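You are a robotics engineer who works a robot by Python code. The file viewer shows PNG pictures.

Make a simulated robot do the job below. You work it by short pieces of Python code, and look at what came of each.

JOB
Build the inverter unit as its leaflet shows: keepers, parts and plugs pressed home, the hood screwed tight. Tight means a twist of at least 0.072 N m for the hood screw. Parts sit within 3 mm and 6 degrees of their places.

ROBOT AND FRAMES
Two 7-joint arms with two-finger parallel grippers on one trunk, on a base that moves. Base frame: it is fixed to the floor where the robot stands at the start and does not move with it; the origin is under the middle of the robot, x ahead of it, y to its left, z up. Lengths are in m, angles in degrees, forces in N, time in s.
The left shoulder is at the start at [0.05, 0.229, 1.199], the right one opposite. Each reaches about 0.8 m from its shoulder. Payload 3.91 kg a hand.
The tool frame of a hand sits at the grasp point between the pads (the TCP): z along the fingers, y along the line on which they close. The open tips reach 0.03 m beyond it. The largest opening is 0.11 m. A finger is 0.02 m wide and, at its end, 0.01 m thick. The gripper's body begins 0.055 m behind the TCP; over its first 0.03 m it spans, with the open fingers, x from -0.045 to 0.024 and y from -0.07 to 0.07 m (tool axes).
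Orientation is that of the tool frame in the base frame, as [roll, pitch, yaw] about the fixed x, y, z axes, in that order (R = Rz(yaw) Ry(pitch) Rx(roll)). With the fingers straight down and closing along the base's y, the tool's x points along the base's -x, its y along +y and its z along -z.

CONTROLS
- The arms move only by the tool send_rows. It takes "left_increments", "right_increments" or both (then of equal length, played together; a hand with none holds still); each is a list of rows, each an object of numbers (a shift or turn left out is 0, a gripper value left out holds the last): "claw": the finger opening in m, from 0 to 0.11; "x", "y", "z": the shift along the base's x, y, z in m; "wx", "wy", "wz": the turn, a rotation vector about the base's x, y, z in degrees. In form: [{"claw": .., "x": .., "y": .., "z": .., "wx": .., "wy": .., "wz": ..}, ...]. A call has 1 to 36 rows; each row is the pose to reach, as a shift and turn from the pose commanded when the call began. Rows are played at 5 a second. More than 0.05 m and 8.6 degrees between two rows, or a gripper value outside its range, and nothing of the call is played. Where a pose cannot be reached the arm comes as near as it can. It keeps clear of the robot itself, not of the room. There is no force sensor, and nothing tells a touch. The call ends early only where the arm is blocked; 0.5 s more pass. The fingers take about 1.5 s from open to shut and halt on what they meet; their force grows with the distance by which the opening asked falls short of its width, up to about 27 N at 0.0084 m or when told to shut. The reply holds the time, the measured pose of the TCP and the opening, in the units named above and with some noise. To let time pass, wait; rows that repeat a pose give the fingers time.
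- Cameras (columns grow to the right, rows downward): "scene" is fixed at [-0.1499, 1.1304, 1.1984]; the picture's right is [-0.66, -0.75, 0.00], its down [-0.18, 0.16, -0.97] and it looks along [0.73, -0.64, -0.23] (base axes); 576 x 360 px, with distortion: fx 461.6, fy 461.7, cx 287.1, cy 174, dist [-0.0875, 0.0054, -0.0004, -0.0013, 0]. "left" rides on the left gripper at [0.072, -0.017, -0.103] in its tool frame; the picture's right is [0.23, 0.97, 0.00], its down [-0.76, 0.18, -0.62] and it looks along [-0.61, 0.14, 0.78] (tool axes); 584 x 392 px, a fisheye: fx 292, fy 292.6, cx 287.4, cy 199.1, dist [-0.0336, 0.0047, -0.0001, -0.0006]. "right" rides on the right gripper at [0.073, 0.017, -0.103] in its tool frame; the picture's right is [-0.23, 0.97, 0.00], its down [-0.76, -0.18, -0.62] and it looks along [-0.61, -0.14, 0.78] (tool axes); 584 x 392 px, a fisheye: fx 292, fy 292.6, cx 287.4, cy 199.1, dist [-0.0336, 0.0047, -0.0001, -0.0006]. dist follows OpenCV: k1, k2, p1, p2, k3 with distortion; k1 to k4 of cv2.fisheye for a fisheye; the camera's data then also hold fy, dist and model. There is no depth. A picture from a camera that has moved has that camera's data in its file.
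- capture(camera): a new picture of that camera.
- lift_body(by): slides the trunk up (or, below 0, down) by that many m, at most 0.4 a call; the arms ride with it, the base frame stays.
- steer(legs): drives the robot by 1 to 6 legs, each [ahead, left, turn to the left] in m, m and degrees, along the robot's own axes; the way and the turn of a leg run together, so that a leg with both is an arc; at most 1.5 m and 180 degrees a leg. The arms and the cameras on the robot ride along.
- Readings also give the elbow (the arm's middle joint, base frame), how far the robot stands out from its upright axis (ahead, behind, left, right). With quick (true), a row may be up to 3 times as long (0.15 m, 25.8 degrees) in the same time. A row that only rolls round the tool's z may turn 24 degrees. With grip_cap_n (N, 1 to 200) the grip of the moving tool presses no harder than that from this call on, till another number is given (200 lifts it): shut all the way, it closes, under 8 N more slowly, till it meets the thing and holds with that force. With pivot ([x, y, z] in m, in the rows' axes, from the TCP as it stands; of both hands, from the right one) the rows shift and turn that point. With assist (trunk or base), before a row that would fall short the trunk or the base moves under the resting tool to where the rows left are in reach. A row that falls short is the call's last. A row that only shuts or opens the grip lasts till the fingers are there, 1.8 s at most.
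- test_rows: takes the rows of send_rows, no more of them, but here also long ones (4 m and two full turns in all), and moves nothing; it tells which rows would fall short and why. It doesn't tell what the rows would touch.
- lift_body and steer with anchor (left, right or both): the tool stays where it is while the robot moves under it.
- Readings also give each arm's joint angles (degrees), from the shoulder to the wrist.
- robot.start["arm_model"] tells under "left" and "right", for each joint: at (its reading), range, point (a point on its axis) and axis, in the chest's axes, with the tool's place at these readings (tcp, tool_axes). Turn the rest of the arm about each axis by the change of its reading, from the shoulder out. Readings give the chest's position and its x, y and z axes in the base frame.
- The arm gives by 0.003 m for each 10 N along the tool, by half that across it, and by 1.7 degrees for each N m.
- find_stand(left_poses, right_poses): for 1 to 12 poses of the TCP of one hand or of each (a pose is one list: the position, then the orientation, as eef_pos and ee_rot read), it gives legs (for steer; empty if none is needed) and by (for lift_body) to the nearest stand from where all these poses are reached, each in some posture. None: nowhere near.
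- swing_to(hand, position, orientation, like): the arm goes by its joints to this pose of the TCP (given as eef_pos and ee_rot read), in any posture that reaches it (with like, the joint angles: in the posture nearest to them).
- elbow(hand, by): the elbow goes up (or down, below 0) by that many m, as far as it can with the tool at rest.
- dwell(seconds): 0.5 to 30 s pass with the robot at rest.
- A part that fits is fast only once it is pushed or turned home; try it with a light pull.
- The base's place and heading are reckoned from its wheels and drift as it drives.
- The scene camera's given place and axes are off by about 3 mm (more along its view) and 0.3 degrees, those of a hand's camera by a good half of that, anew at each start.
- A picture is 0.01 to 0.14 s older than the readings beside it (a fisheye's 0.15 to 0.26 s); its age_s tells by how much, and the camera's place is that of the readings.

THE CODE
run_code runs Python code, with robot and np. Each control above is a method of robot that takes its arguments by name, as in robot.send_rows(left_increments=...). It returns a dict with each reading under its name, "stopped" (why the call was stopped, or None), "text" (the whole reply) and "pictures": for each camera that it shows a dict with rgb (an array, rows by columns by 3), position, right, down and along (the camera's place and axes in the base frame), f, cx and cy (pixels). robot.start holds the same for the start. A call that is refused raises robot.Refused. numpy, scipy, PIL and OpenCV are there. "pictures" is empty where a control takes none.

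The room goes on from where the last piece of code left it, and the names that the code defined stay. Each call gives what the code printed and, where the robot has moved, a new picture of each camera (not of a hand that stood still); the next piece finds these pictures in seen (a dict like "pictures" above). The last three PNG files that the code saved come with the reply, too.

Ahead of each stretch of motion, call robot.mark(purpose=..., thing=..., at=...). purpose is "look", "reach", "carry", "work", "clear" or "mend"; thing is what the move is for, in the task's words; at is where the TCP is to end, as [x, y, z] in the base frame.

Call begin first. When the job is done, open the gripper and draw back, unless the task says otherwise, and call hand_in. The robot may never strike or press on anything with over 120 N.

Request:
begin()

```text
The code runs in /workdir/runs/start0.
t: 0.0
left_eef_pos: [0.3174, 0.3888, 1.134]
left_ee_rot: [180.0, 0.0, 179.9]
left_grip_width: 0.1102
left_joint angles: [55.5, 84.9, -27.9, 120.9, 102.4, -115.2, 37.2]
left_elbow: [0.0927, 0.5374, 1.193]
right_eef_pos: [0.3051, -0.2936, 1.1716]
right_ee_rot: [-180.0, 0.0, 179.9]
right_grip_width: 0.1099
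right_joint angles: [-6.2, 118.3, 29.8, 126.5, -54.4, 89.6, -134.4]
right_elbow: [0.0846, -0.499, 1.3525]
trunk travel left (down, up): [-0.419, 0.084]
robot x, y, heading: [0.0031, 0.0004, 0.0]
stands out: [0.365, 0.295, 0.601, 0.571]
chest position: [0.0002, -0.0003, 1.1995]
chest axes: [[1.0, 0.0, 0.0], [0.0, 1.0, 0.0], [0.0, 0.0, 1.0]]
at 0 s; pictures: scene, right, left
```

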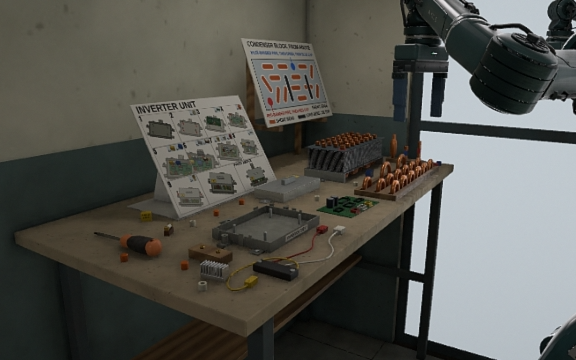

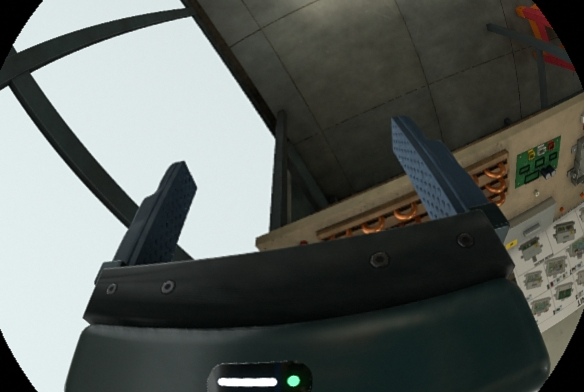

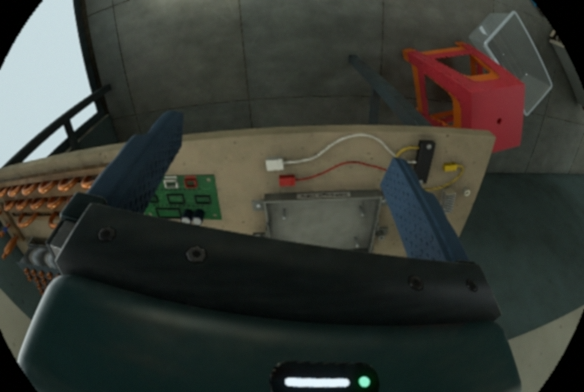

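```python
import numpy as np, cv2, json
from PIL import Image
print(robot.start.keys())
for k,v in robot.start['pictures'].items():
    print(k,{a:(b if a!='rgb' else b.shape) for a,b in v.items()})
print(robot.start['arm_model'])
def up(img,box,s,name):
    x0,y0,x1,y1=box
    c=cv2.resize(img[y0:y1,x0:x1],None,fx=s,fy=s,interpolation=cv2.INTER_CUBIC)
    Image.fromarray(c).save(name)
sc=robot.start['pictures']['scene']['rgb']
up(sc,(120,85,290,225),7,'a.png')
up(sc,(80,165,400,310),4,'b.png')
up(robot.start['pictures']['right']['rgb'],(470,110,584,345),5,'c.png')
```

```text
dict_keys(['stopped', 'text', 't', 'left_eef_pos', 'left_ee_rot', 'left_grip_width', 'left_joint angles', 'left_elbow', 'right_eef_pos', 'right_ee_rot', 'right_grip_width', 'right_joint angles', 'right_elbow', 'trunk travel left (down, up)', 'robot x, y, heading', 'stands out', 'chest position', 'chest axes', 'pictures', 'arm_model'])
scene {'position': array([-0.1499,  1.1304,  1.1984]), 'right': array([-0.6622, -0.7493,  0.    ]), 'down': array([-0.1758,  0.1554, -0.9721]), 'along': array([ 0.7284, -0.6437, -0.2347]), 'f': 461.6, 'cx': 287.1, 'cy': 174.0, 'fy': 461.7, 'dist': array([-0.0875,  0.0054, -0.0004, -0.0013,  0.    ]), 'model': 'radial', 'age_s': 0.117, 'rgb': (360, 576, 3)}
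right {'position': array([ 0.2341, -0.2776,  1.2746]), 'right': array([ 0.2278,  0.9737, -0.0011]), 'down': array([ 0.7606, -0.1772,  0.6246]), 'along': array([ 0.6079, -0.1432, -0.7809]), 'f': 292.0, 'cx': 287.4, 'cy': 199.1, 'fy': 292.6, 'dist': array([-0.0336,  0.0047, -0.0001, -0.0006]), 'model': 'fisheye', 'age_s': 0.22, 'rgb': (392, 584, 3)}
left {'position': array([0.2454, 0.3733, 1.2369]), 'right': array([-2.278e-01,  9.737e-01, -8.000e-04]), 'down': array([0.7613, 0.1787, 0.6233]), 'along': array([ 0.6071,  0.1413, -0.7819]), 'f': 292.0, 'cx': 287.4, 'cy': 199.1, 'fy': 292.6, 'dist': array([-0.0336,  0.0047, -0.0001, -0.0006]), 'model': 'fisheye', 'age_s': 0.22, 'rgb': (392, 584, 3)}
{'left': {'at': [55.53, 84.85, -27.89, 120.86, 102.44, -115.17, 37.18], 'range': [[-66.0, 170.0], [-23.0, 147.0], [-147.0, 147.0], [2.0, 144.0], [-164.0, 164.0], [-115.0, 115.0], [-172.0, 172.0]], 'point': [[0.05, 0.1646, 0.0], [0.05, 0.229, 0.0], [0.0569, 0.3216, -0.0047], [0.0906, 0.5369, -0.0064], [0.1702, 0.5011, 0.0383], [0.3173, 0.3895, 0.125], [0.3173, 0.3895, 0.07]], 'axis': [[0.0, -1.0, 0.0], [0.566, 0.0, 0.8244], [-0.074, -0.996, 0.0508], [0.461, -0.0793, -0.8839], [-0.7212, 0.5469, -0.4252], [-0.6043, -0.7968, 0.0], [0.0001, 0.0, 1.0]], 'slides': [False, False, False, False, False, False, False], 'tcp': [0.3173, 0.3895, -0.065], 'tool_axes': [[-1.0, 0.0, 0.0001], [0.0, 1.0, 0.0], [-0.0001, 0.0, -1.0]]}, 'right': {'at': [-6.21, 118.33, 29.84, 126.49, -54.41, 89.61, -134.42], 'range': [[-66.0, 170.0], [-23.0, 147.0], [-147.0, 147.0], [2.0, 144.0], [-164.0, 164.0], [-115.0, 115.0], [-172.0, 172.0]], 'point': [[0.05, -0.1646, 0.0], [0.05, -0.229, 0.0], [0.0548, -0.3109, 0.0439], [0.0841, -0.4972, 0.1531], [0.163, -0.44, 0.1641], [0.306, -0.2945, 0.1629], [0.3061, -0.2945, 0.1079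]], 'axis': [[0.0, -1.0, 0.0], [-0.9941, 0.0, 0.1082], [0.0514, -0.8803, 0.4717], [-0.412, 0.4116, 0.8129], [0.7008, 0.7133, -0.006], [-0.7133, 0.7009, -0.0004], [0.0008, 0.0002, -1.0]], 'slides': [False, False, False, False, False, False, False], 'tcp': [0.3062, -0.2945, -0.0271], 'tool_axes': [[-1.0, 0.0014, -0.0008], [0.0014, 1.0, 0.0002], [0.0008, 0.0002, -1.0]]}}
at 0 s; pictures: a.png, b.png, c.png
```

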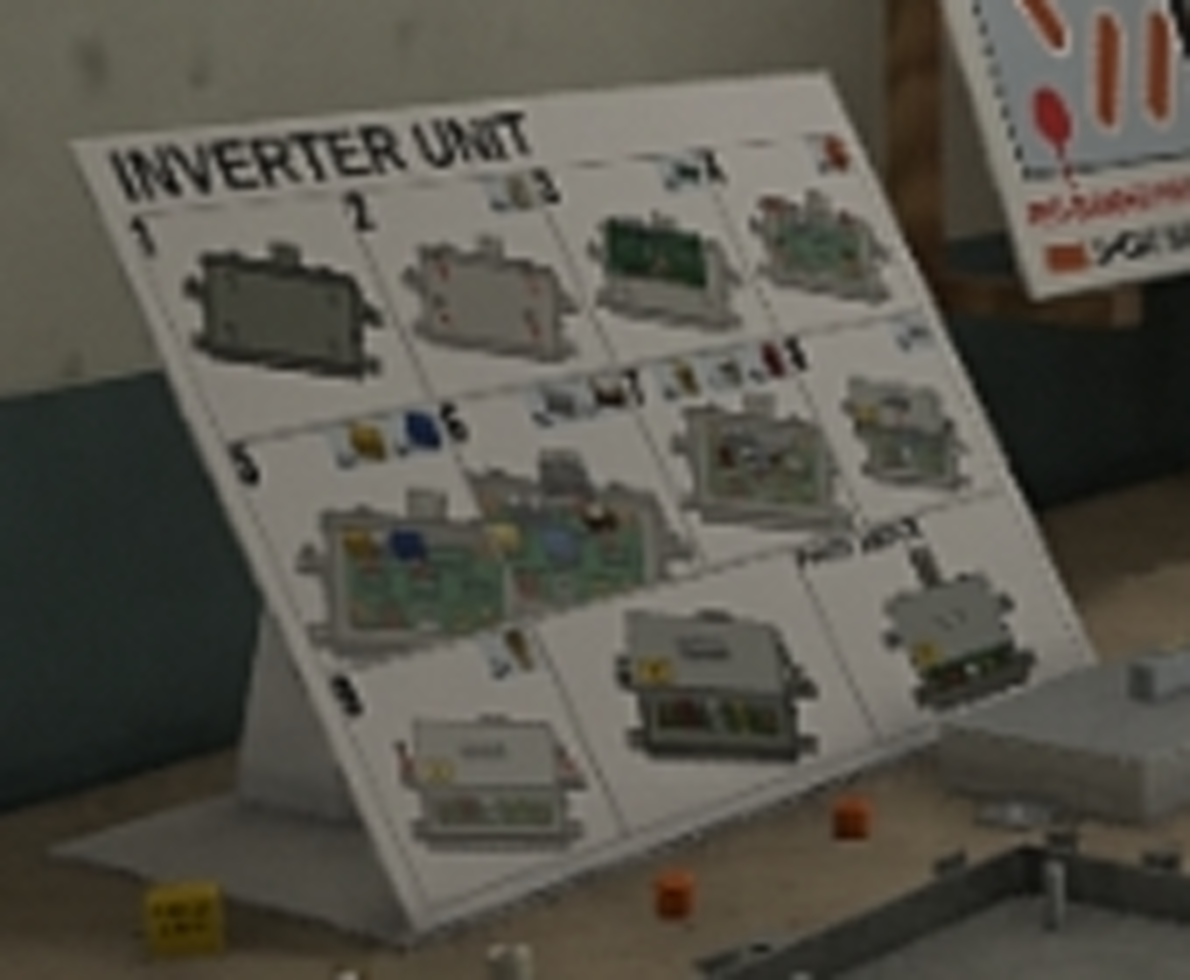

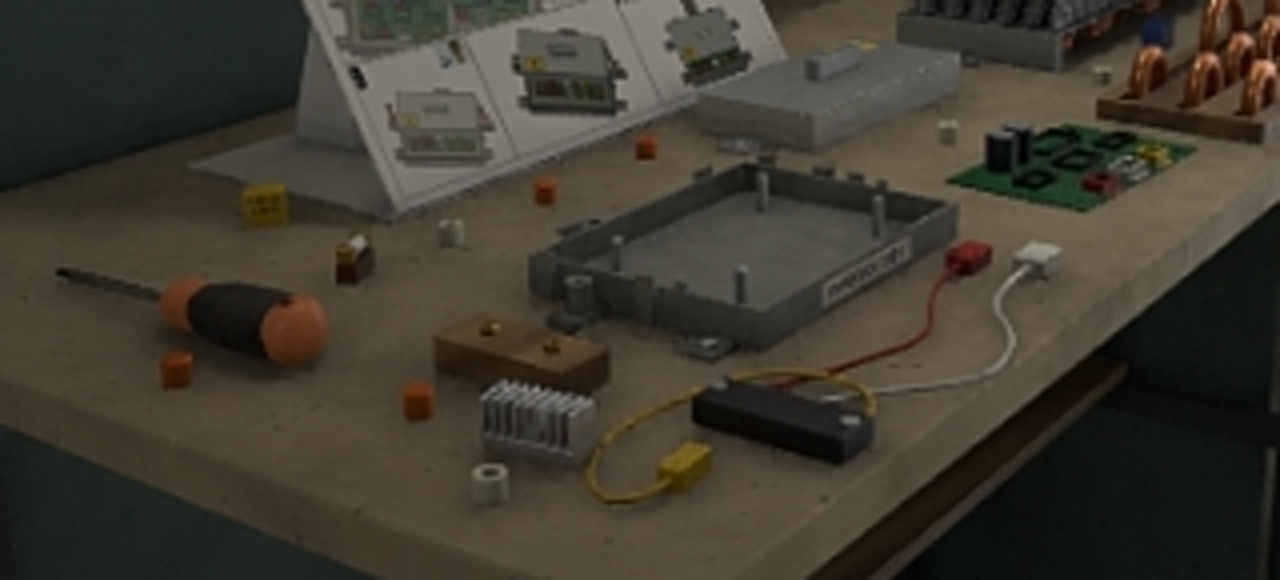

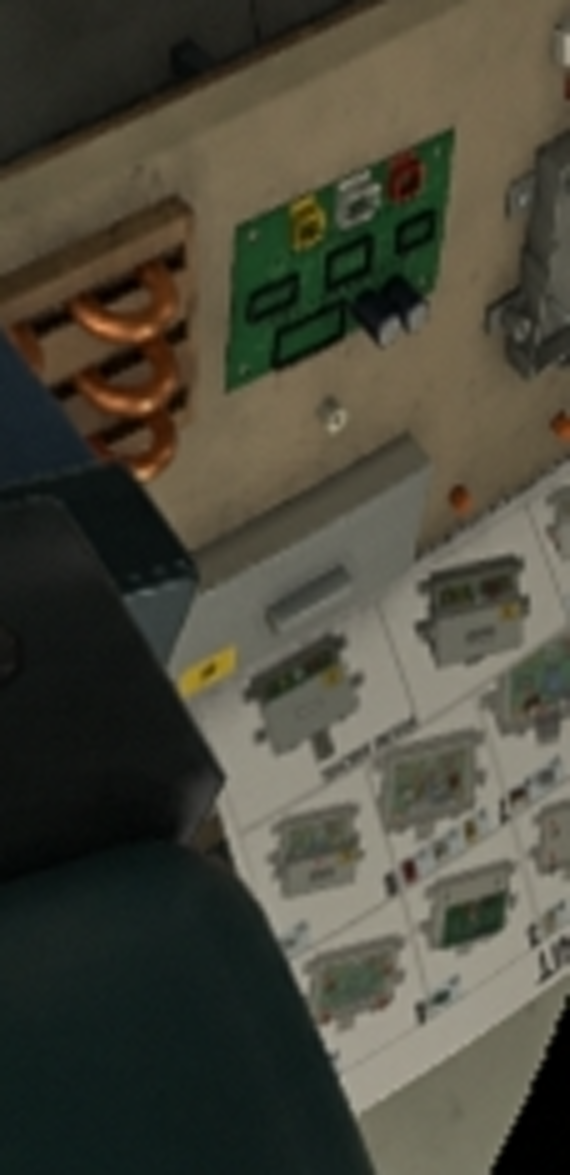

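```python
from scipy.spatial.transform import Rotation as Rot
from scipy.optimize import least_squares
def camR(c): 
    M=np.array([c['right'],c['down'],c['along']],float)
    u,s,vt=np.linalg.svd(M); return u@vt
def KK(c): return np.array([[c['f'],0,c['cx']],[0,c['fy'],c['cy']],[0,0,1.]])
def proj(c,P):
    P=np.atleast_2d(np.array(P,float)); X=(P-c['position'])@camR(c).T
    if c['model']=='fisheye':
        r=np.hypot(X[:,0],X[:,1])+1e-12; th=np.arctan2(r,X[:,2]); k=c['dist']
        td=th*(1+k[0]*th**2+k[1]*th**4+k[2]*th**6+k[3]*th**8)
        return np.c_[c['f']*td*X[:,0]/r+c['cx'],c['fy']*td*X[:,1]/r+c['cy']]
    else:
        x=X[:,0]/X[:,2];y=X[:,1]/X[:,2];k1,k2,p1,p2,k3=c['dist'];r2=x*x+y*y
        f=1+k1*r2+k2*r2**2+k3*r2**3
        xd=x*f+2*p1*x*y+p2*(r2+2*x*x); yd=y*f+p1*(r2+2*y*y)+2*p2*x*y
        return np.c_[c['f']*xd+c['cx'],c['fy']*yd+c['cy']]
def ray(c,uv):
    uv=np.atleast_2d(np.array(uv,float))
    if c['model']=='fisheye':
        x=(uv[:,0]-c['cx'])/c['f'];y=(uv[:,1]-c['cy'])/c['fy'];td=np.hypot(x,y)+1e-12;k=c['dist'];th=td.copy()
        for i in range(20): th=td/(1+k[0]*th**2+k[1]*th**4+k[2]*th**6+k[3]*th**8)
        d=np.c_[np.sin(th)*x/td,np.sin(th)*y/td,np.cos(th)]
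    else:
        n=cv2.undistortPoints(uv.reshape(-1,1,2),KK(c),np.array(c['dist'])).reshape(-1,2)
        d=np.c_[n,np.ones(len(n))]; d/=np.linalg.norm(d,axis=1)[:,None]
    return d@camR(c)
def onz(c,uv,z):
    d=ray(c,uv); t=(z-c['position'][2])/d[:,2]; r=c['position']+d*t[:,None]
    return r[0] if len(r)==1 else r
def tri(*obs):
    A=np.zeros((3,3));b=np.zeros(3)
    for c,uv in obs:
        d=ray(c,uv)[0];M=np.eye(3)-np.outer(d,d);A+=M;b+=M@c['position']
    p=np.linalg.solve(A,b)
    r=least_squares(lambda p:np.concatenate([proj(c,p)[0]-np.array(uv) for c,uv in obs]),p)
    return r.x.round(4),r.fun.round(1)
from PIL import ImageDraw
def zoom(c,box,s,name,grid=10,pts=None,gain=1.0):
    img=c['rgb'] if isinstance(c,dict) else c
    x0,y0,x1,y1=[int(v) for v in box]
    x0=max(x0,0);y0=max(y0,0);x1=min(x1,img.shape[1]);y1=min(y1,img.shape[0])
    a=cv2.resize(img[y0:y1,x0:x1],None,fx=s,fy=s,interpolation=cv2.INTER_CUBIC)
    if gain!=1: a=(255*(a/255.)**(1/gain)).clip(0,255).astype(np.uint8)
    im=Image.fromarray(a);d=ImageDraw.Draw(im)
    if grid:
        for x in range((x0//grid+1)*grid,x1,grid):
            X=(x-x0+.5)*s;d.line([X,0,X,8],fill=(255,255,0));d.text((X-9,9),str(x),fill=(255,255,0))
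        for y in range((y0//grid+1)*grid,y1,grid):
            Y=(y-y0+.5)*s;d.line([0,Y,8,Y],fill=(255,255,0));d.text((10,Y-5),str(y),fill=(255,255,0))
    if pts is not None:
        for u,v in np.atleast_2d(pts):
            X=(u-x0+.5)*s;Y=(v-y0+.5)*s;d.line([X-4,Y,X+4,Y],fill=(255,0,255));d.line([X,Y-4,X,Y+4],fill=(255,0,255))
    im.save(name);return im
S0=robot.start['pictures']
zoom(S0['left'],(130,110,500,270),4,'a.png',20,gain=1.3)
zoom(S0['scene'],(180,170,400,300),6,'b.png',10,gain=1.4)
```

```text
at 0 s; pictures: a.png, b.png
```

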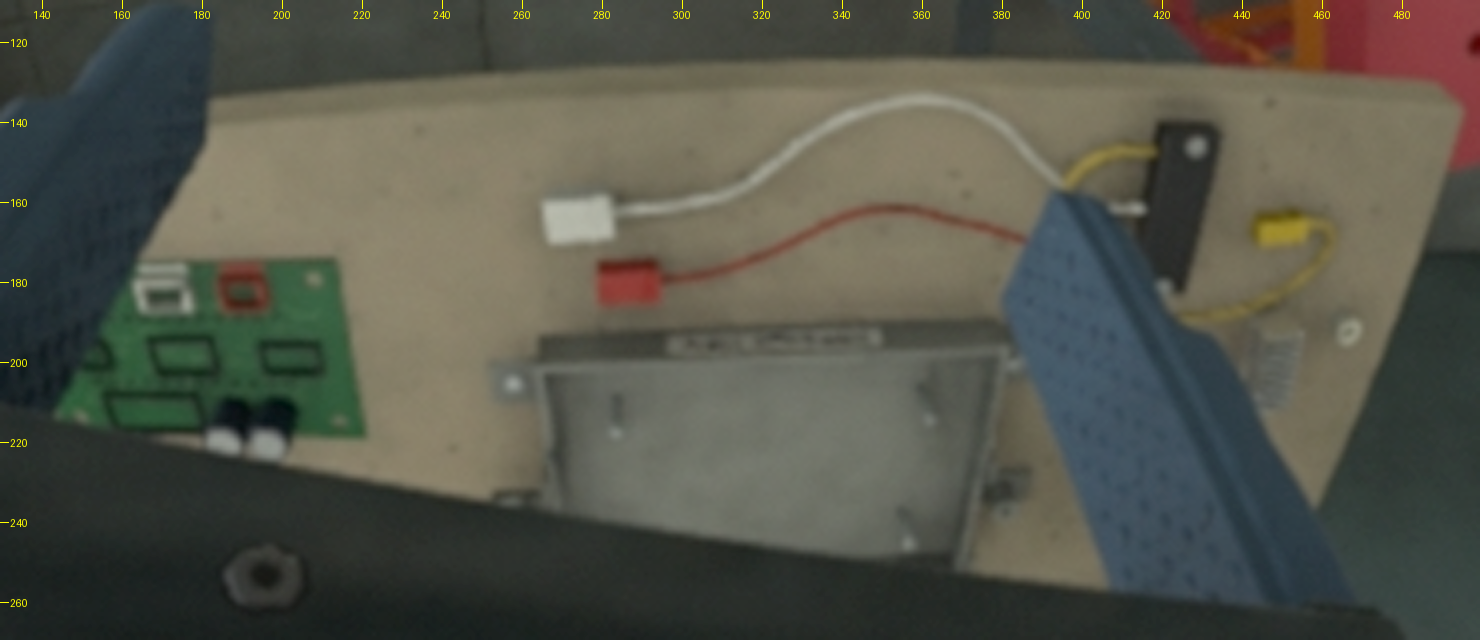

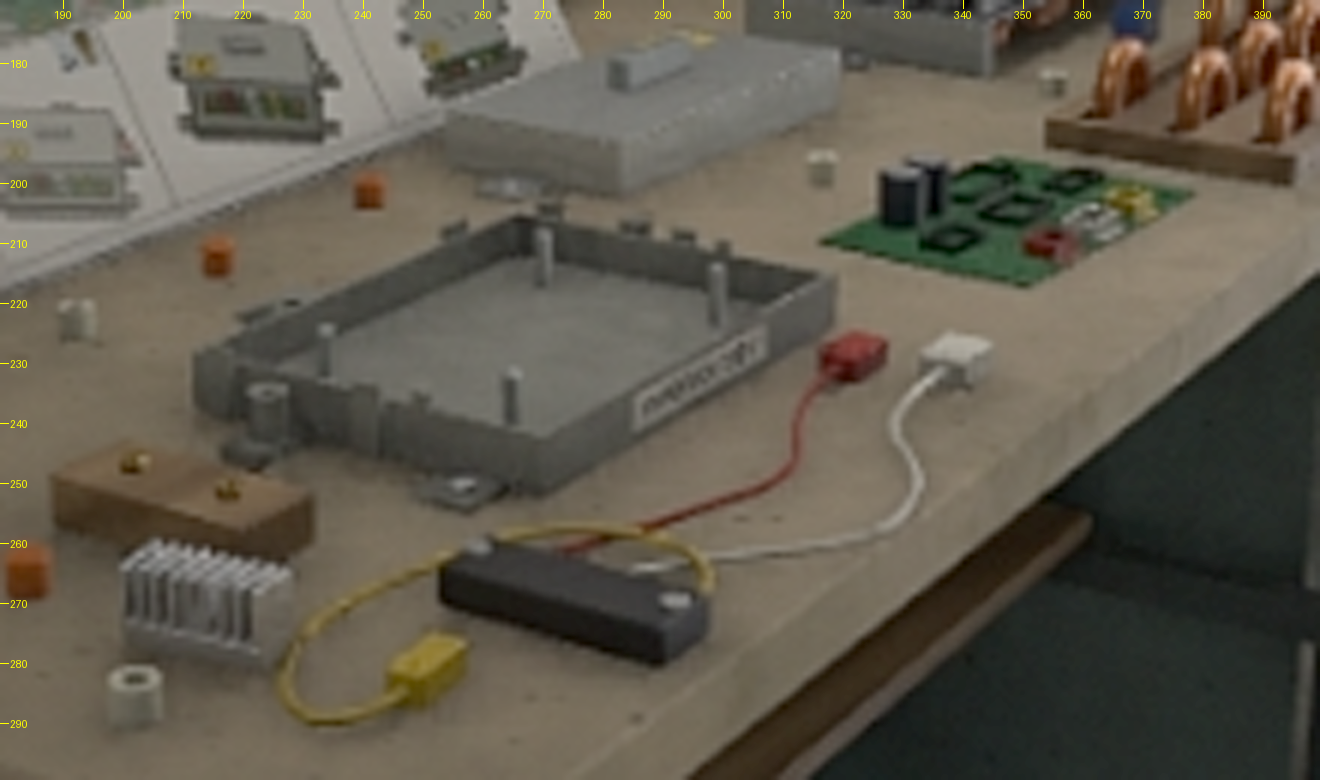

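```python
sc=S0['scene'];lf=S0['left'];rt=S0['right']
for n,a,b in [('white plug',(339,228),(274,164)),('red plug',(322,227),(287,180)),('yel plug',(251,278),(449,167)),('spacer',(202,282.5),(466.5,192)),('block screw',(292,269.5),(428.5,146)),('post FR',(299,214),(283.5,217)),('post FL',(265,231.5),(362,214)),('post BL',(234,224),(356.5,245)),('pcb corner',(351,217),(213.5,174)),('pcb corner2',(316,209.5),(221,218)),('table corner',(247,322),(495,136))]:
    print(n,tri((sc,a),(lf,b)))
zt=0.80
```

```text
white plug (array([0.4893, 0.4087, 0.8428]), array([1.5, 1. , 0.3, 1.3]))
red plug (array([0.5144, 0.4358, 0.8442]), array([1.7, 1.3, 0.4, 1.5]))
yel plug (array([0.4158, 0.7076, 0.8477]), array([1.4, 1.3, 0.5, 2. ]))
spacer (array([0.4532, 0.7803, 0.8497]), array([1. , 1.1, 0.5, 1.7]))
block screw (array([0.3879, 0.6409, 0.8528]), array([1.3, 1. , 0.3, 1.5]))
post FR (array([0.5808, 0.4449, 0.8601]), array([1.1, 1.1, 0.3, 1.2]))
post FL (array([0.5409, 0.5774, 0.8627]), array([0.9, 1. , 0.3, 1.1]))
post BL (array([0.6192, 0.5992, 0.8626]), array([0.8, 1.1, 0.3, 1.2]))
pcb corner (array([0.5364, 0.3128, 0.8341]), array([1.6, 1. , 0.4, 1.3]))
pcb corner2 (array([0.6353, 0.3344, 0.8335]), array([1.3, 1.1, 0.3, 1.2]))
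table corner (array([0.3282, 0.7832, 0.8368]), array([0.7, 0.6, 0.2, 1.2]))
at 0 s; pictures: none, as the robot has not moved
```

```python
zt=0.835
def ortho(c,z,xr,yr,res,name=None,gain=1.2,grid=0.05,pts=None):
    # top = +x, left = +y
    xs=np.arange(xr[1],xr[0],-res);ys=np.arange(yr[1],yr[0],-res)
    X,Y=np.meshgrid(xs,ys,indexing='ij');P=np.c_[X.ravel(),Y.ravel(),np.full(X.size,z)]
    uv=proj(c,P).astype(np.float32).reshape(len(xs),len(ys),2)
    a=cv2.remap(c['rgb'],uv[...,0],uv[...,1],cv2.INTER_CUBIC)
    a=(255*(a/255.)**(1/gain)).clip(0,255).astype(np.uint8)
    if name:
        im=Image.fromarray(a);d=ImageDraw.Draw(im)
        if grid:
            for x in np.arange(np.ceil(xr[0]/grid)*grid,xr[1],grid):
                v=(xr[1]-x)/res;d.line([0,v,10,v],fill=(255,255,0));d.text((12,v-5),'%.3f'%x,fill=(255,255,0))
            for y in np.arange(np.ceil(yr[0]/grid)*grid,yr[1],grid):
                u=(yr[1]-y)/res;d.line([u,0,u,10],fill=(255,255,0));d.text((u-12,12),'%.3f'%y,fill=(255,255,0))
        if pts is not None:
            for p in np.atleast_2d(pts):
                u=(yr[1]-p[1])/res;v=(xr[1]-p[0])/res;d.line([u-5,v,u+5,v],fill=(255,0,255));d.line([u,v-5,u,v+5],fill=(255,0,255))
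        im.save(name)
    return a
ortho(sc,zt,(0.25,1.2),(-0.4,1.05),0.001,'a.png')
for n,uv in [('leaf BL',(179.5,218.5)),('leaf BR',(276,180)),('tab FR',(454,166)),('tab BL',(14,233))]: print(n,onz(sc,uv,zt))
zoom(rt,(440,110,584,345),5,'c.png')
```

```text
leaf BL [0.80756517 0.62964103 0.835     ]
leaf BR [0.94050365 0.21392545 0.835     ]
tab FR [ 0.66627244 -0.4071579   0.835     ]
tab BL [0.96044368 0.96461176 0.835     ]
at 0 s; pictures: a.png, c.png
```

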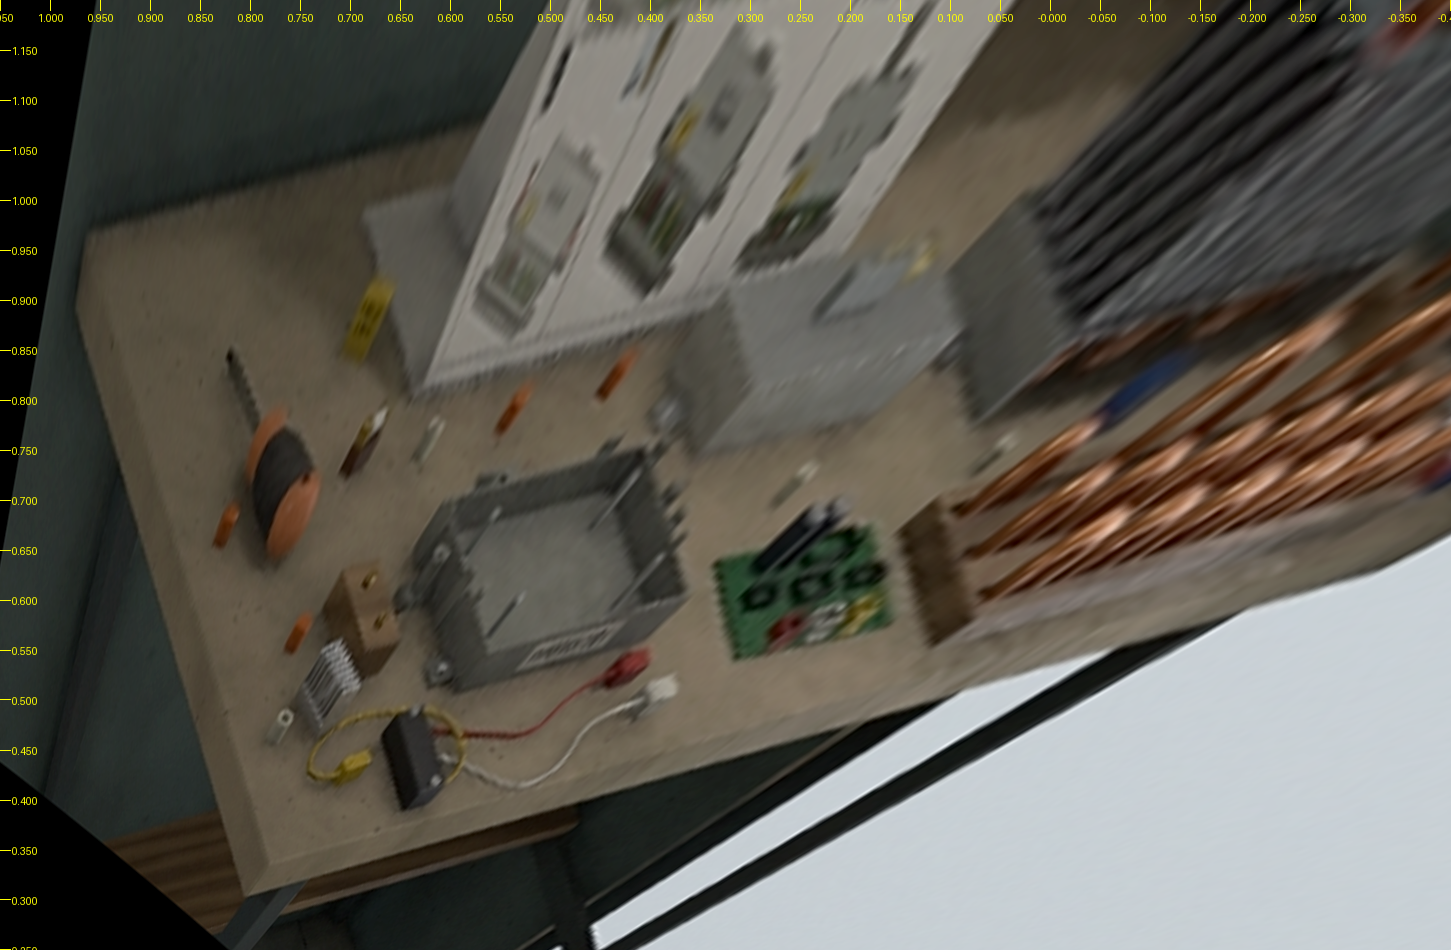

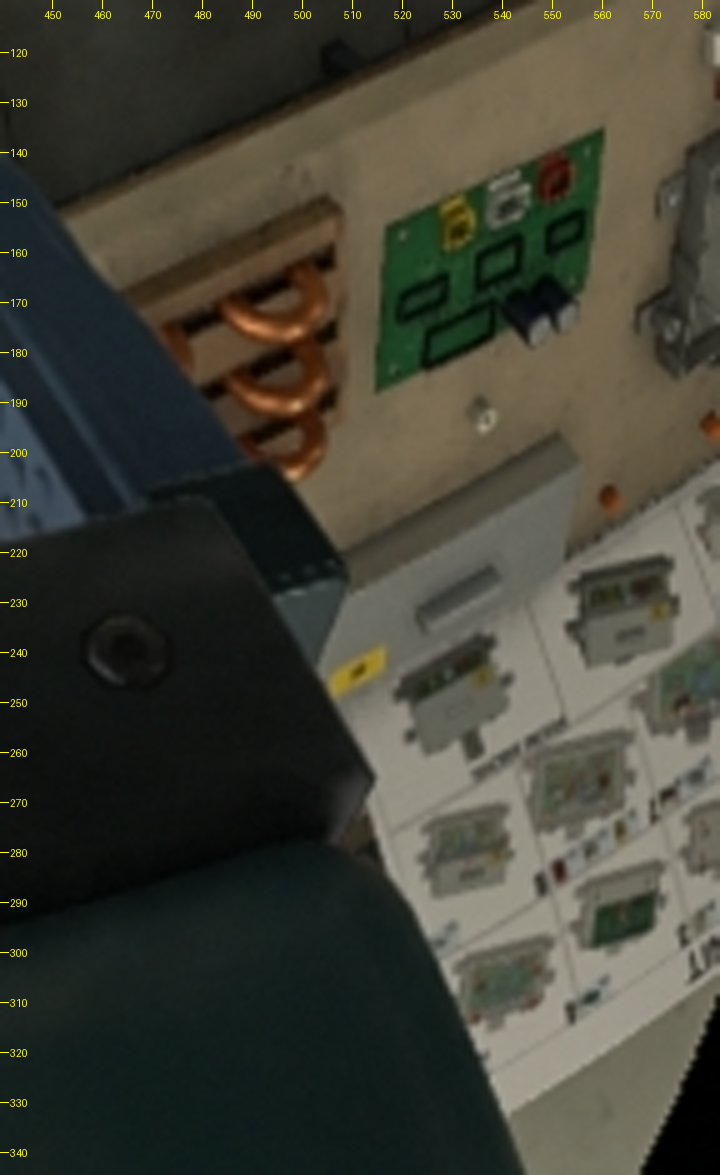

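```python
zoom(sc,(100,170,576,360),3,'a.png',20,gain=1.8)
TH=np.radians(15.9);U=np.array([np.cos(TH),np.sin(TH),0]);V=np.array([-np.sin(TH),np.cos(TH),0]);O=np.array([0.328,0.783,0])
def uvz(p): p=np.array(p)-O; return np.array([p@U,p@V,p[2]]).round(4)
def W(u,v,z): return O+u*U+v*V+np.array([0,0,z])
for z in (0.15,0.2,0.3,0.4,0.5):
    print(z,'shelf corner',uvz(onz(sc,(360,257),z)),uvz(onz(sc,(250,343),z)),'base',onz(sc,(541,352),z),onz(sc,(574,322),z))
print('leg foot',uvz(onz(sc,(420,340),0.0)))
# leaflet plane
BL=onz(sc,(179.5,218.5),zt);BR=onz(sc,(276,180),zt);print(uvz(BL),uvz(BR))
e=(BR-BL)/np.linalg.norm(BR-BL)
d=ray(sc,(130,105))[0];t=((BL-sc['position'])@e)/(d@e);TL=sc['position']+t*d;print(TL,uvz(TL),np.linalg.norm(TL-BL))
print(proj(sc,TL+BR-BL))
```

```text
0.15 shelf corner [ 0.5743 -1.7537  0.15  ] [ 0.5969 -0.771   0.15  ] base [ 0.31194529 -0.56323095  0.15      ] [ 0.29120259 -0.88575618  0.15      ]
0.2 shelf corner [ 0.5295 -1.6479  0.2   ] [ 0.551  -0.7121  0.2   ] base [ 0.28991909 -0.48245877  0.2       ] [ 0.27016565 -0.78960222  0.2       ]
0.3 shelf corner [ 0.44   -1.4362  0.3   ] [ 0.4594 -0.5942  0.3   ] base [ 0.2458667  -0.32091442  0.3       ] [ 0.22809176 -0.5972943   0.3       ]
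0.4 shelf corner [ 0.3504 -1.2246  0.4   ] [ 0.3677 -0.4763  0.4   ] base [ 0.20181431 -0.15937008  0.4       ] [ 0.18601788 -0.40498639  0.4       ]
0.5 shelf corner [ 0.2609 -1.013   0.5   ] [ 0.276  -0.3584  0.5   ] base [0.15776191 0.00217427 0.5       ] [ 0.143944   -0.21267848  0.5       ]
leg foot [ 0.1017 -1.3681  0.    ]
[ 0.4192 -0.2789  0.835 ] [ 0.4332 -0.7151  0.835 ]
[0.94593075 0.67388789 1.10050807] [ 0.5644 -0.2742  1.1005] 0.3026505429149548
[[237.2776834   94.21990818]]
at 0 s; pictures: a.png
```

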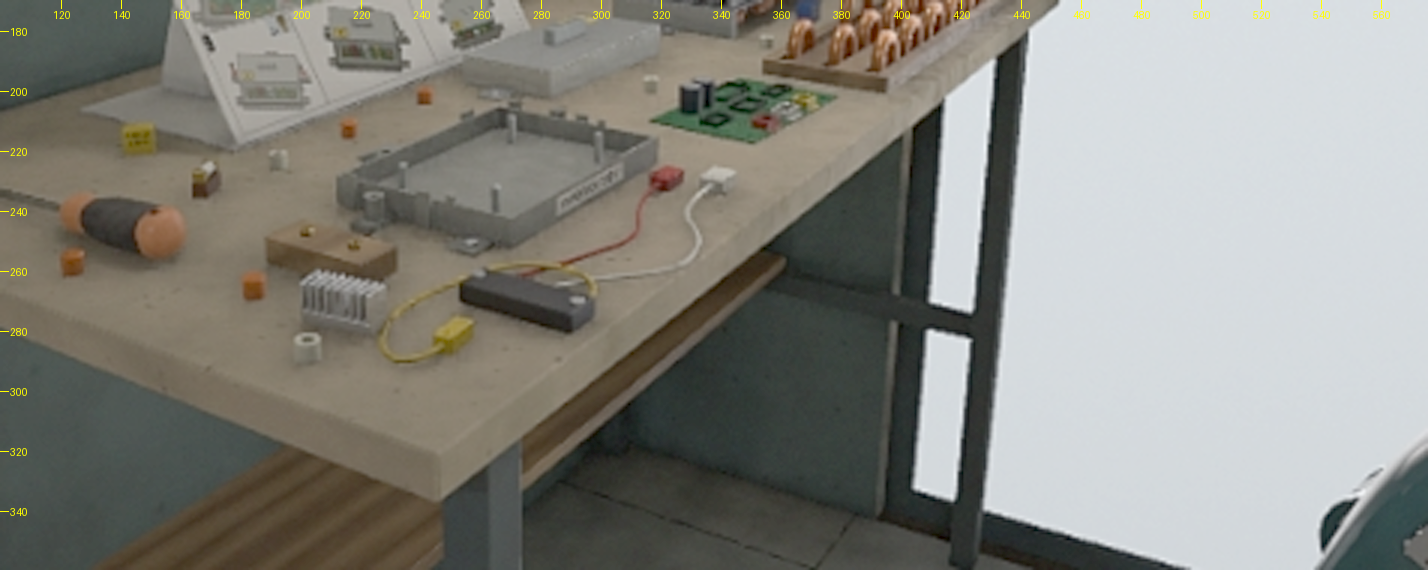

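```python
print('leg foot',uvz(onz(lf,(352,58),0.0)),uvz(onz(lf,(357,56),0.0)),uvz(onz(lf,(349,62),0.0)))
zoom(lf,(300,0,584,160),4,'a.png',20,gain=1.5)
yaw=180+15.9
def P(u,v,z=0.85,y=yaw): return list(W(u,v,z))+[180,0,y]
L=[P(0.12,-0.04),P(0.359,-0.263),P(0.332,-0.046),P(0.366,-0.349),P(0.064,-0.097),P(0.19,-0.327),P(0.357,-0.105)]
R_=[P(0.119,-0.593),P(0.337,-0.65),P(0.205,-0.93),P(0.23,-0.257),P(0.366,-0.456)]
print(robot.find_stand(left_poses=L,right_poses=R_)['text'])
print(robot.find_stand(left_poses=L+[P(0.477,-0.232)],right_poses=R_)['text'])
```

```text
leg foot [ 0.044  -0.1098  0.    ] [ 0.0342 -0.088   0.    ] [ 0.0627 -0.1225  0.    ]
legs: [[0.225, 0.375, 0.0], [0.0, 0.0, 15.0]]
by: -0.2
legs: None
by: None
at 0 s; pictures: scene, a.png
```

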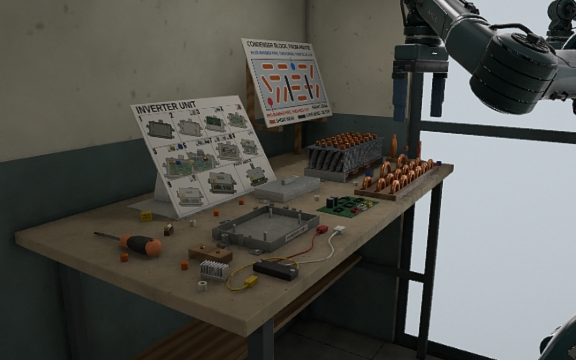

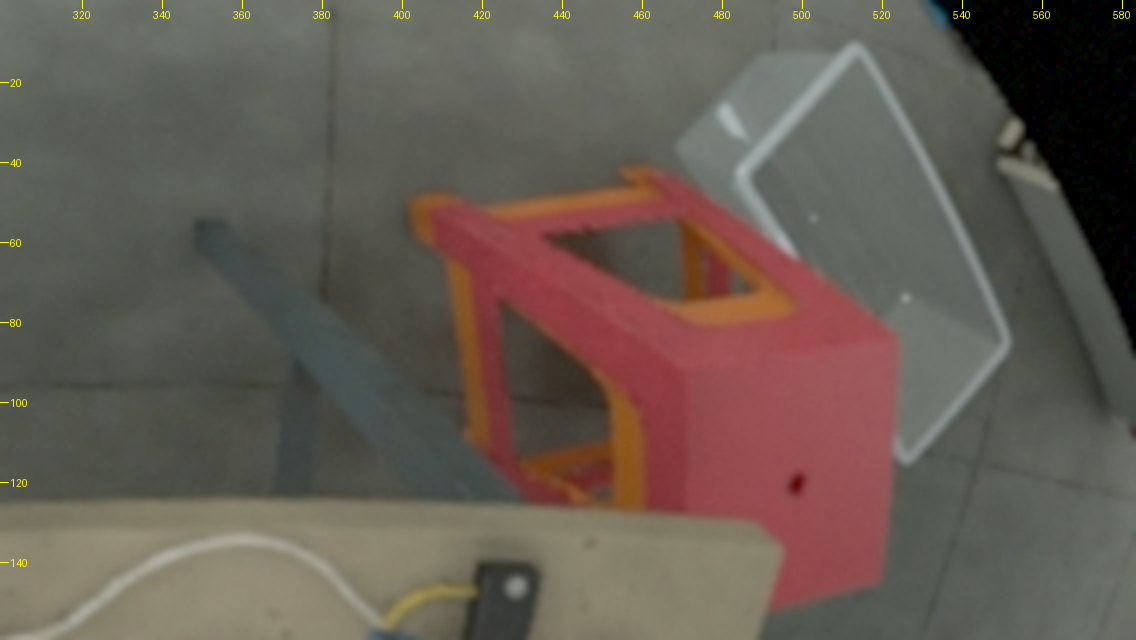

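```python
tgt=W(-0.27,-0.42,0)[:2]-np.array([0.003,0.0]);th=TH
a=Rot.from_euler('z',-th/2).as_matrix()[:2,:2]@tgt/(np.sin(th/2)/(th/2));print(tgt,a)
robot.mark(purpose='reach',thing='inverter unit parts on the table',at=[0.39,0.76,1.134])
r=robot.steer(legs=[[float(a[0]),float(a[1]),15.9]]);print(r['text']);last=r
```

```text
[0.18039272 0.30509966] [0.22156725 0.27810901]
t: 3.1
left_eef_pos: [0.3803, 0.7541, 1.1346]
left_ee_rot: [179.9, 0.0, -164.0]
left_grip_width: 0.1102
left_joint angles: [55.5, 84.9, -27.9, 120.9, 102.4, -115.2, 37.2]
left_elbow: [0.1218, 0.833, 1.1932]
right_eef_pos: [0.5553, 0.0937, 1.1721]
right_ee_rot: [179.9, 0.1, -164.2]
right_grip_width: 0.1099
right_joint angles: [-6.2, 118.3, 29.8, 126.5, -54.4, 89.6, -134.4]
right_elbow: [0.3982, -0.1625, 1.3525]
trunk travel left (down, up): [-0.419, 0.084]
robot x, y, heading: [0.1808, 0.2924, 16.0]
stands out: [0.365, 0.295, 0.601, 0.571]
chest position: [0.1816, 0.2931, 1.1989]
chest axes: [[0.9614, 0.275, 0.0004], [-0.275, 0.9614, 0.0002], [-0.0003, -0.0003, 1.0]]
at 3 s; pictures: scene, right, left
```

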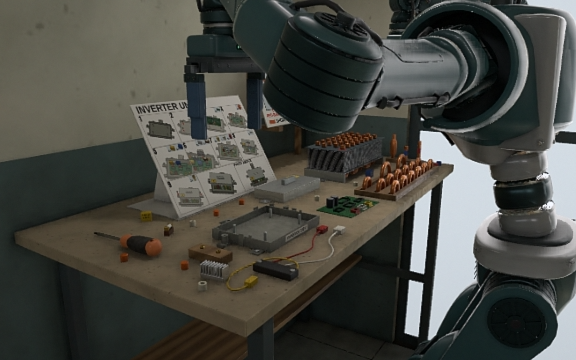

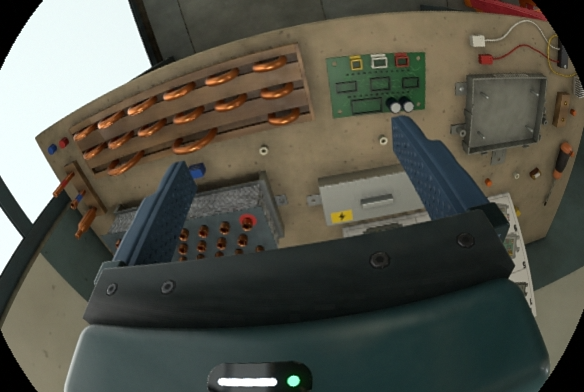

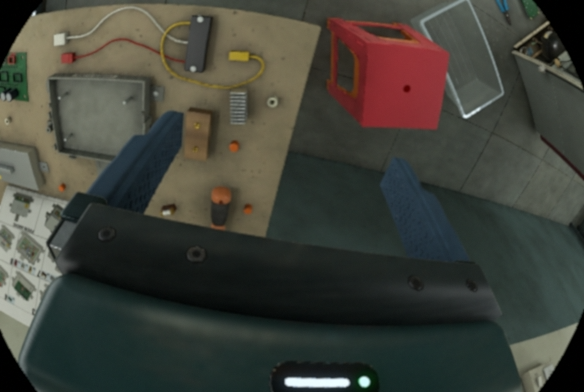

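```python
def snap(cam,n=4):
    rs=[robot.capture(camera=cam) for i in range(n)]
    cs=[r['pictures'][cam] for r in rs];c=dict(cs[-1])
    c['rgb']=np.mean([x['rgb'].astype(float) for x in cs],0).round().astype(np.uint8)
    for k in('position','right','down','along'): c[k]=np.mean([x[k] for x in cs],0)
    c['rs']=rs
    return c
R1=snap('right',6);L1=snap('left',6)
for r in R1['rs']: print(r['t'],r['right_eef_pos'],r['right_ee_rot'],r['left_eef_pos'],r['pictures']['right']['position'],r['pictures']['right']['along'],r['robot x, y, heading'],r['chest position'])
print(R1['rs'][0]['text'])
def orthoT(c,z,ur,vr,res,name=None,gain=1.2,grid=0.05,pts=None):
    us=np.arange(ur[1],ur[0],-res);vs=np.arange(vr[1],vr[0],-res)
    A,B=np.meshgrid(us,vs,indexing='ij');P=O+A.reshape(-1,1)*U+B.reshape(-1,1)*V+np.array([0,0,z])
    uv=proj(c,P).astype(np.float32).reshape(len(us),len(vs),2)
    a=cv2.remap(c['rgb'],uv[...,0],uv[...,1],cv2.INTER_CUBIC)
    a=(255*(a/255.)**(1/gain)).clip(0,255).astype(np.uint8)
    im=Image.fromarray(a);d=ImageDraw.Draw(im)
    if grid:
        for x in np.arange(np.ceil(ur[0]/grid)*grid,ur[1],grid):
            v=(ur[1]-x)/res+.5;d.line([0,v,10,v],fill=(255,255,0));d.text((12,v-5),'%.3f'%x,fill=(255,255,0))
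        for y in np.arange(np.ceil(vr[0]/grid)*grid,vr[1],grid):
            u=(vr[1]-y)/res+.5;d.line([u,0,u,10],fill=(255,255,0));d.text((u-14,12),'%.3f'%y,fill=(255,255,0))
    if pts is not None:
        for p in np.atleast_2d(pts):
            u=(vr[1]-p[1])/res+.5;v=(ur[1]-p[0])/res+.5;d.line([u-5,v,u+5,v],fill=(255,0,255));d.line([u,v-5,u,v+5],fill=(255,0,255))
    if name: im.save(name)
    return im
orthoT(R1,zt,(-0.02,0.5),(-1.0,0.02),0.0007,'a.png');orthoT(L1,zt,(-0.02,0.5),(-0.7,0.02),0.0006,'b.png')
```

```text
Traceback (most recent call last):
  File "code8", line 10, in <module>
    for r in R1['rs']: print(r['t'],r['right_eef_pos'],r['right_ee_rot'],r['left_eef_pos'],r['pictures']['right']['position'],r['pictures']['right']['along'],r['robot x, y, heading'],r['chest position'])
                             ~^^^^^
KeyError: 't'
at 3 s; pictures: none, as the robot has not moved
```

```python
print(R1['rs'][0].keys(),R1['rs'][0]['text'])
for r in R1['rs']: print(r['pictures']['right']['position'],r['pictures']['right']['along'])
def orthoT(c,z,ur,vr,res,name=None,gain=1.2,grid=0.05,pts=None):
    us=np.arange(ur[1],ur[0],-res);vs=np.arange(vr[1],vr[0],-res)
    A,B=np.meshgrid(us,vs,indexing='ij');P=O+A.reshape(-1,1)*U+B.reshape(-1,1)*V+np.array([0,0,z])
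    uv=proj(c,P).astype(np.float32).reshape(len(us),len(vs),2)
    a=cv2.remap(c['rgb'],uv[...,0],uv[...,1],cv2.INTER_CUBIC)
    a=(255*(a/255.)**(1/gain)).clip(0,255).astype(np.uint8)
    im=Image.fromarray(a);d=ImageDraw.Draw(im)
    if grid:
        for x in np.arange(np.ceil(ur[0]/grid)*grid,ur[1],grid):
            v=(ur[1]-x)/res+.5;d.line([0,v,10,v],fill=(255,255,0));d.text((12,v-5),'%.3f'%x,fill=(255,255,0))
        for y in np.arange(np.ceil(vr[0]/grid)*grid,vr[1],grid):
            u=(vr[1]-y)/res+.5;d.line([u,0,u,10],fill=(255,255,0));d.text((u-14,12),'%.3f'%y,fill=(255,255,0))
    if pts is not None:
        for p in np.atleast_2d(pts):
            u=(vr[1]-p[1])/res+.5;v=(ur[1]-p[0])/res+.5;d.line([u-5,v,u+5,v],fill=(255,0,255));d.line([u,v-5,u,v+5],fill=(255,0,255))
    if name: im.save(name)
    return im
orthoT(R1,zt,(-0.02,0.5),(-1.0,0.02),0.0007,'a.png');orthoT(L1,zt,(-0.02,0.5),(-0.7,0.02),0.0006,'b.png')
```

```text
dict_keys(['stopped', 'text', 'taken', 'pictures']) taken
[0.4826 0.0904 1.2738] [ 0.6233  0.0313 -0.7813]
[0.4826 0.0904 1.2738] [ 0.6233  0.0313 -0.7813]
[0.4826 0.0904 1.2738] [ 0.6233  0.0313 -0.7813]
[0.4826 0.0904 1.2738] [ 0.6233  0.0313 -0.7813]
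[0.4826 0.0904 1.2738] [ 0.6233  0.0313 -0.7813]
[0.4826 0.0904 1.2738] [ 0.6233  0.0313 -0.7813]
at 3 s; pictures: a.png, b.png
```

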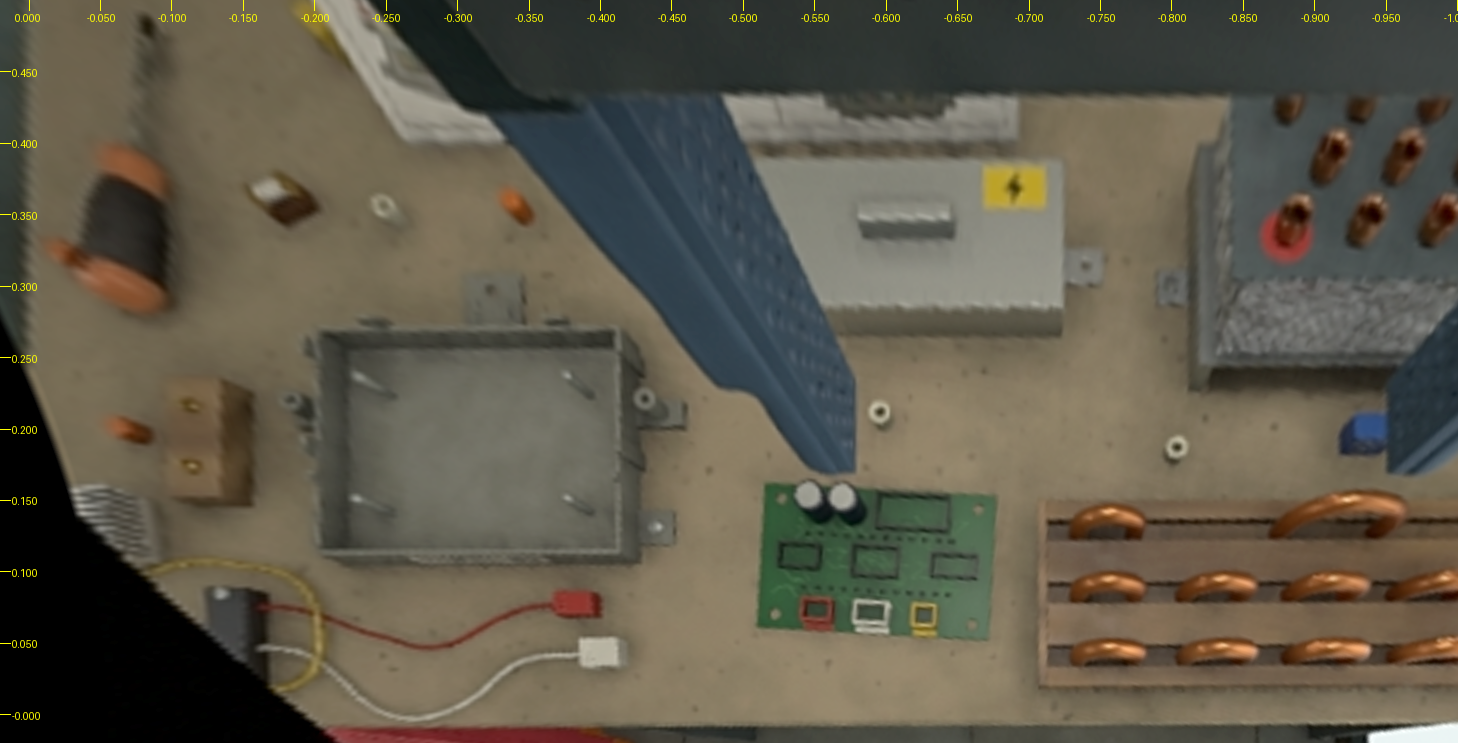

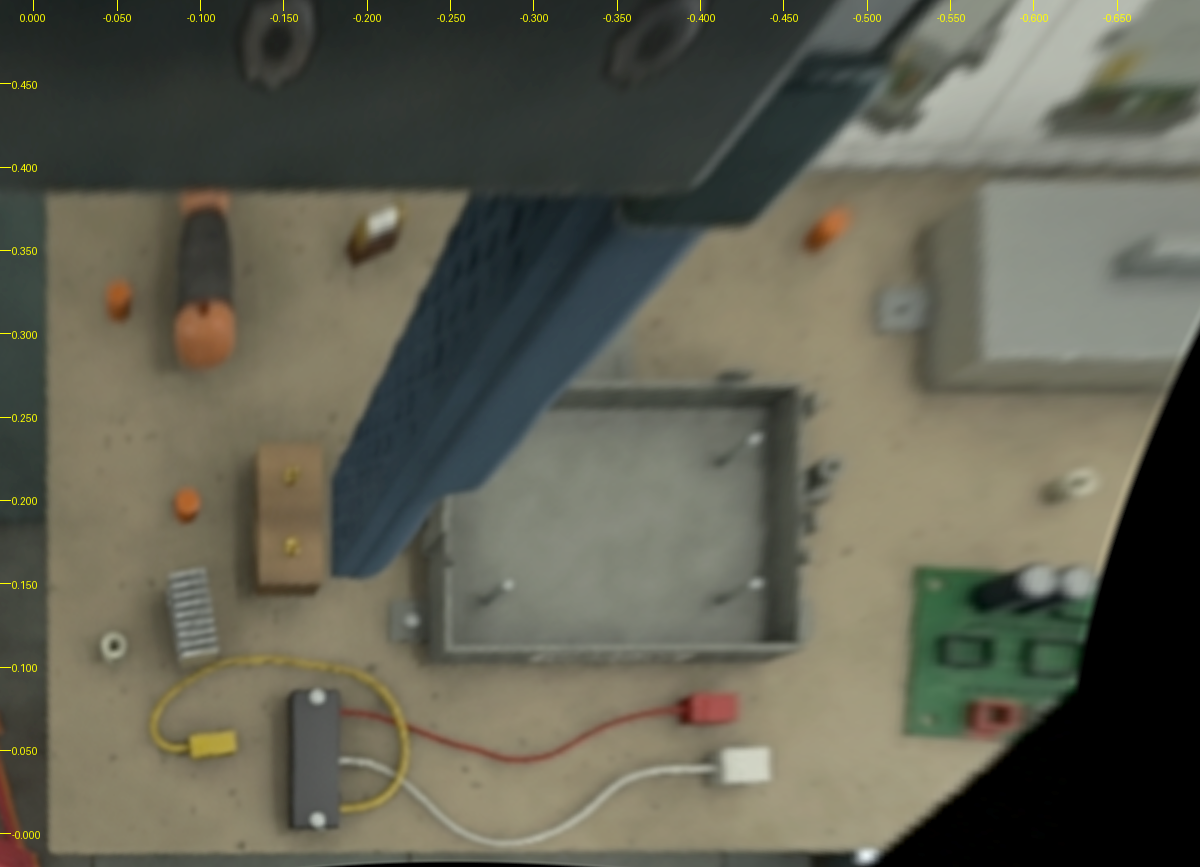

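```python
R0=np.diag([-1.,1,-1])
def ori(yaw=0,pitch=0,roll=0):
    return Rot.from_matrix(Rot.from_euler('z',np.degrees(TH)+yaw,degrees=True).as_matrix()@Rot.from_euler('y',-pitch,degrees=True).as_matrix()@Rot.from_euler('x',roll,degrees=True).as_matrix()@R0)
def meas(r,h): return np.array(r[h+'_eef_pos']),Rot.from_euler('xyz',r[h+'_ee_rot'],degrees=True)
cmd={h:list(meas(last,h))+[0.11] for h in('left','right')}
MOUNT={}
for h,c in(('left',L1),('right',R1)):
    p,R=meas(last,h);MOUNT[h]=(R.inv().apply(c['position']-p),camR(c)@R.as_matrix())
    print(h,MOUNT[h])
def camAt(h,p,R,base=None):
    c=dict(base if base is not None else (L1 if h=='left' else R1));c['position']=np.array(p)+R.apply(MOUNT[h][0]);M=MOUNT[h][1]@R.as_matrix().T
    c['right'],c['down'],c['along']=M;return c
def path(h,wps,start=None):
    # wps: (pos,rot,claw,step[,degstep]); straight pieces
    p,R,g=start or cmd[h];out=[]
    for w in wps:
        p1=p if w[0] is None else np.array(w[0],float);R1_=R if w[1] is None else w[1];g1=g if w[2] is None else w[2]
        st=w[3] if len(w)>3 else 0.04; ds=w[4] if len(w)>4 else 8.0
        rv=(R1_*R.inv()).as_rotvec();n=int(max(1,np.ceil(np.linalg.norm(p1-p)/st-1e-6),np.ceil(np.degrees(np.linalg.norm(rv))/ds-1e-6)))
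        for i in range(1,n+1):
            f=i/n;out.append((p+(p1-p)*f,Rot.from_rotvec(rv*f)*R,g+(g1-g)*f))
        p,R,g=p1,R1_,g1
    return out
def torows(h,ps):
    p0,Q0,g0=cmd[h];rows=[]
    for p,R,g in ps:
        d=p-p0;w=np.degrees((R*Q0.inv()).as_rotvec())
        rows.append(dict(x=float(d[0]),y=float(d[1]),z=float(d[2]),wx=float(w[0]),wy=float(w[1]),wz=float(w[2]),claw=float(np.clip(g,0,0.11))))
    return rows
def test(h,wps):
    ps=path(h,wps);k=max(1,int(np.ceil(len(ps)/36)));ps=ps[::-1][::k][::-1]
    print(robot.test_rows(**{h+'_increments':torows(h,ps)})['text'])
def rep(r,h):
    p,R=meas(r,h);e=uvz(p)-uvz(cmd[h][0])
    print(h,'t',r['t'],'uvz',uvz(p),'err mm',(e*1000).round(1),'rot err',np.degrees((R*cmd[h][1].inv()).as_rotvec()).round(1),'grip',r[h+'_grip_width'],'stop',r['stopped'],'q',r[h+'_joint angles'])
def play(h,ps,**kw):
    global last
    while ps:
        n=len(ps) if len(ps)<=36 else 30
        a,ps=ps[:n],ps[n:]
        r=robot.send_rows(**{h+'_increments':torows(h,a)},**kw);last=r;cmd[h]=list(a[-1])
        if r['stopped'] or 'short' in r['text']:
            print(r['text']);rep(r,h);raise RuntimeError('stopped')
    rep(r,h);return r
def go(h,wps,**kw): return play(h,path(h,wps),**kw)
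def leaf(a,b): # a 0..1 left to right, b 0..1 bottom to top
    return W(0.398+0.145*b,-0.272-0.43*a,0.843+0.262*b)
Rl=ori(yaw=-8,pitch=40)
c=camAt('right',np.zeros(3),Rl);d=ray(c,(290,118))[0]
pl=leaf(0.5,0.47)-0.27*d-c['position'];print(uvz(pl),d@U,d@V,d[2])
c=camAt('right',pl,Rl)
pts=[leaf(a,b) for a in np.linspace(0,1,9) for b in (0,0.3,0.6,0.9,1)]
zoom(R1,(0,0,584,392),2,'a.png',0,pts=proj(c,pts))
test('right',[(pl,Rl,None)])
```

```text
left (array([ 0.07204732, -0.01598984, -0.10172806]), array([[ 0.22664458,  0.97397504,  0.00220525],
       [-0.76211637,  0.17875388, -0.62227461],
       [-0.60647413,  0.13935451,  0.78279592]]))
right (array([ 0.07067417,  0.01679714, -0.10179434]), array([[-2.26044557e-01,  9.74116959e-01,  9.76497877e-05],
       [-7.61939134e-01, -1.76746078e-01, -6.23064668e-01],
       [-6.06920600e-01, -1.40914780e-01,  7.82170321e-01]]))
[ 0.3494 -0.4662  1.0591] 0.8623156601479917 -0.20039584659413262 -0.465030329044043
right hand would fall short: row 8, 9, 10, 11 (row 8: joint 1, 2 at its end (1 is at the shoulder); short by 0.031 m and 3.0 degrees; another posture of the arm reaches the last pose; with assist the robot looks for a place from which the rows are in reach)
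at 3 s; pictures: scene, a.png
```

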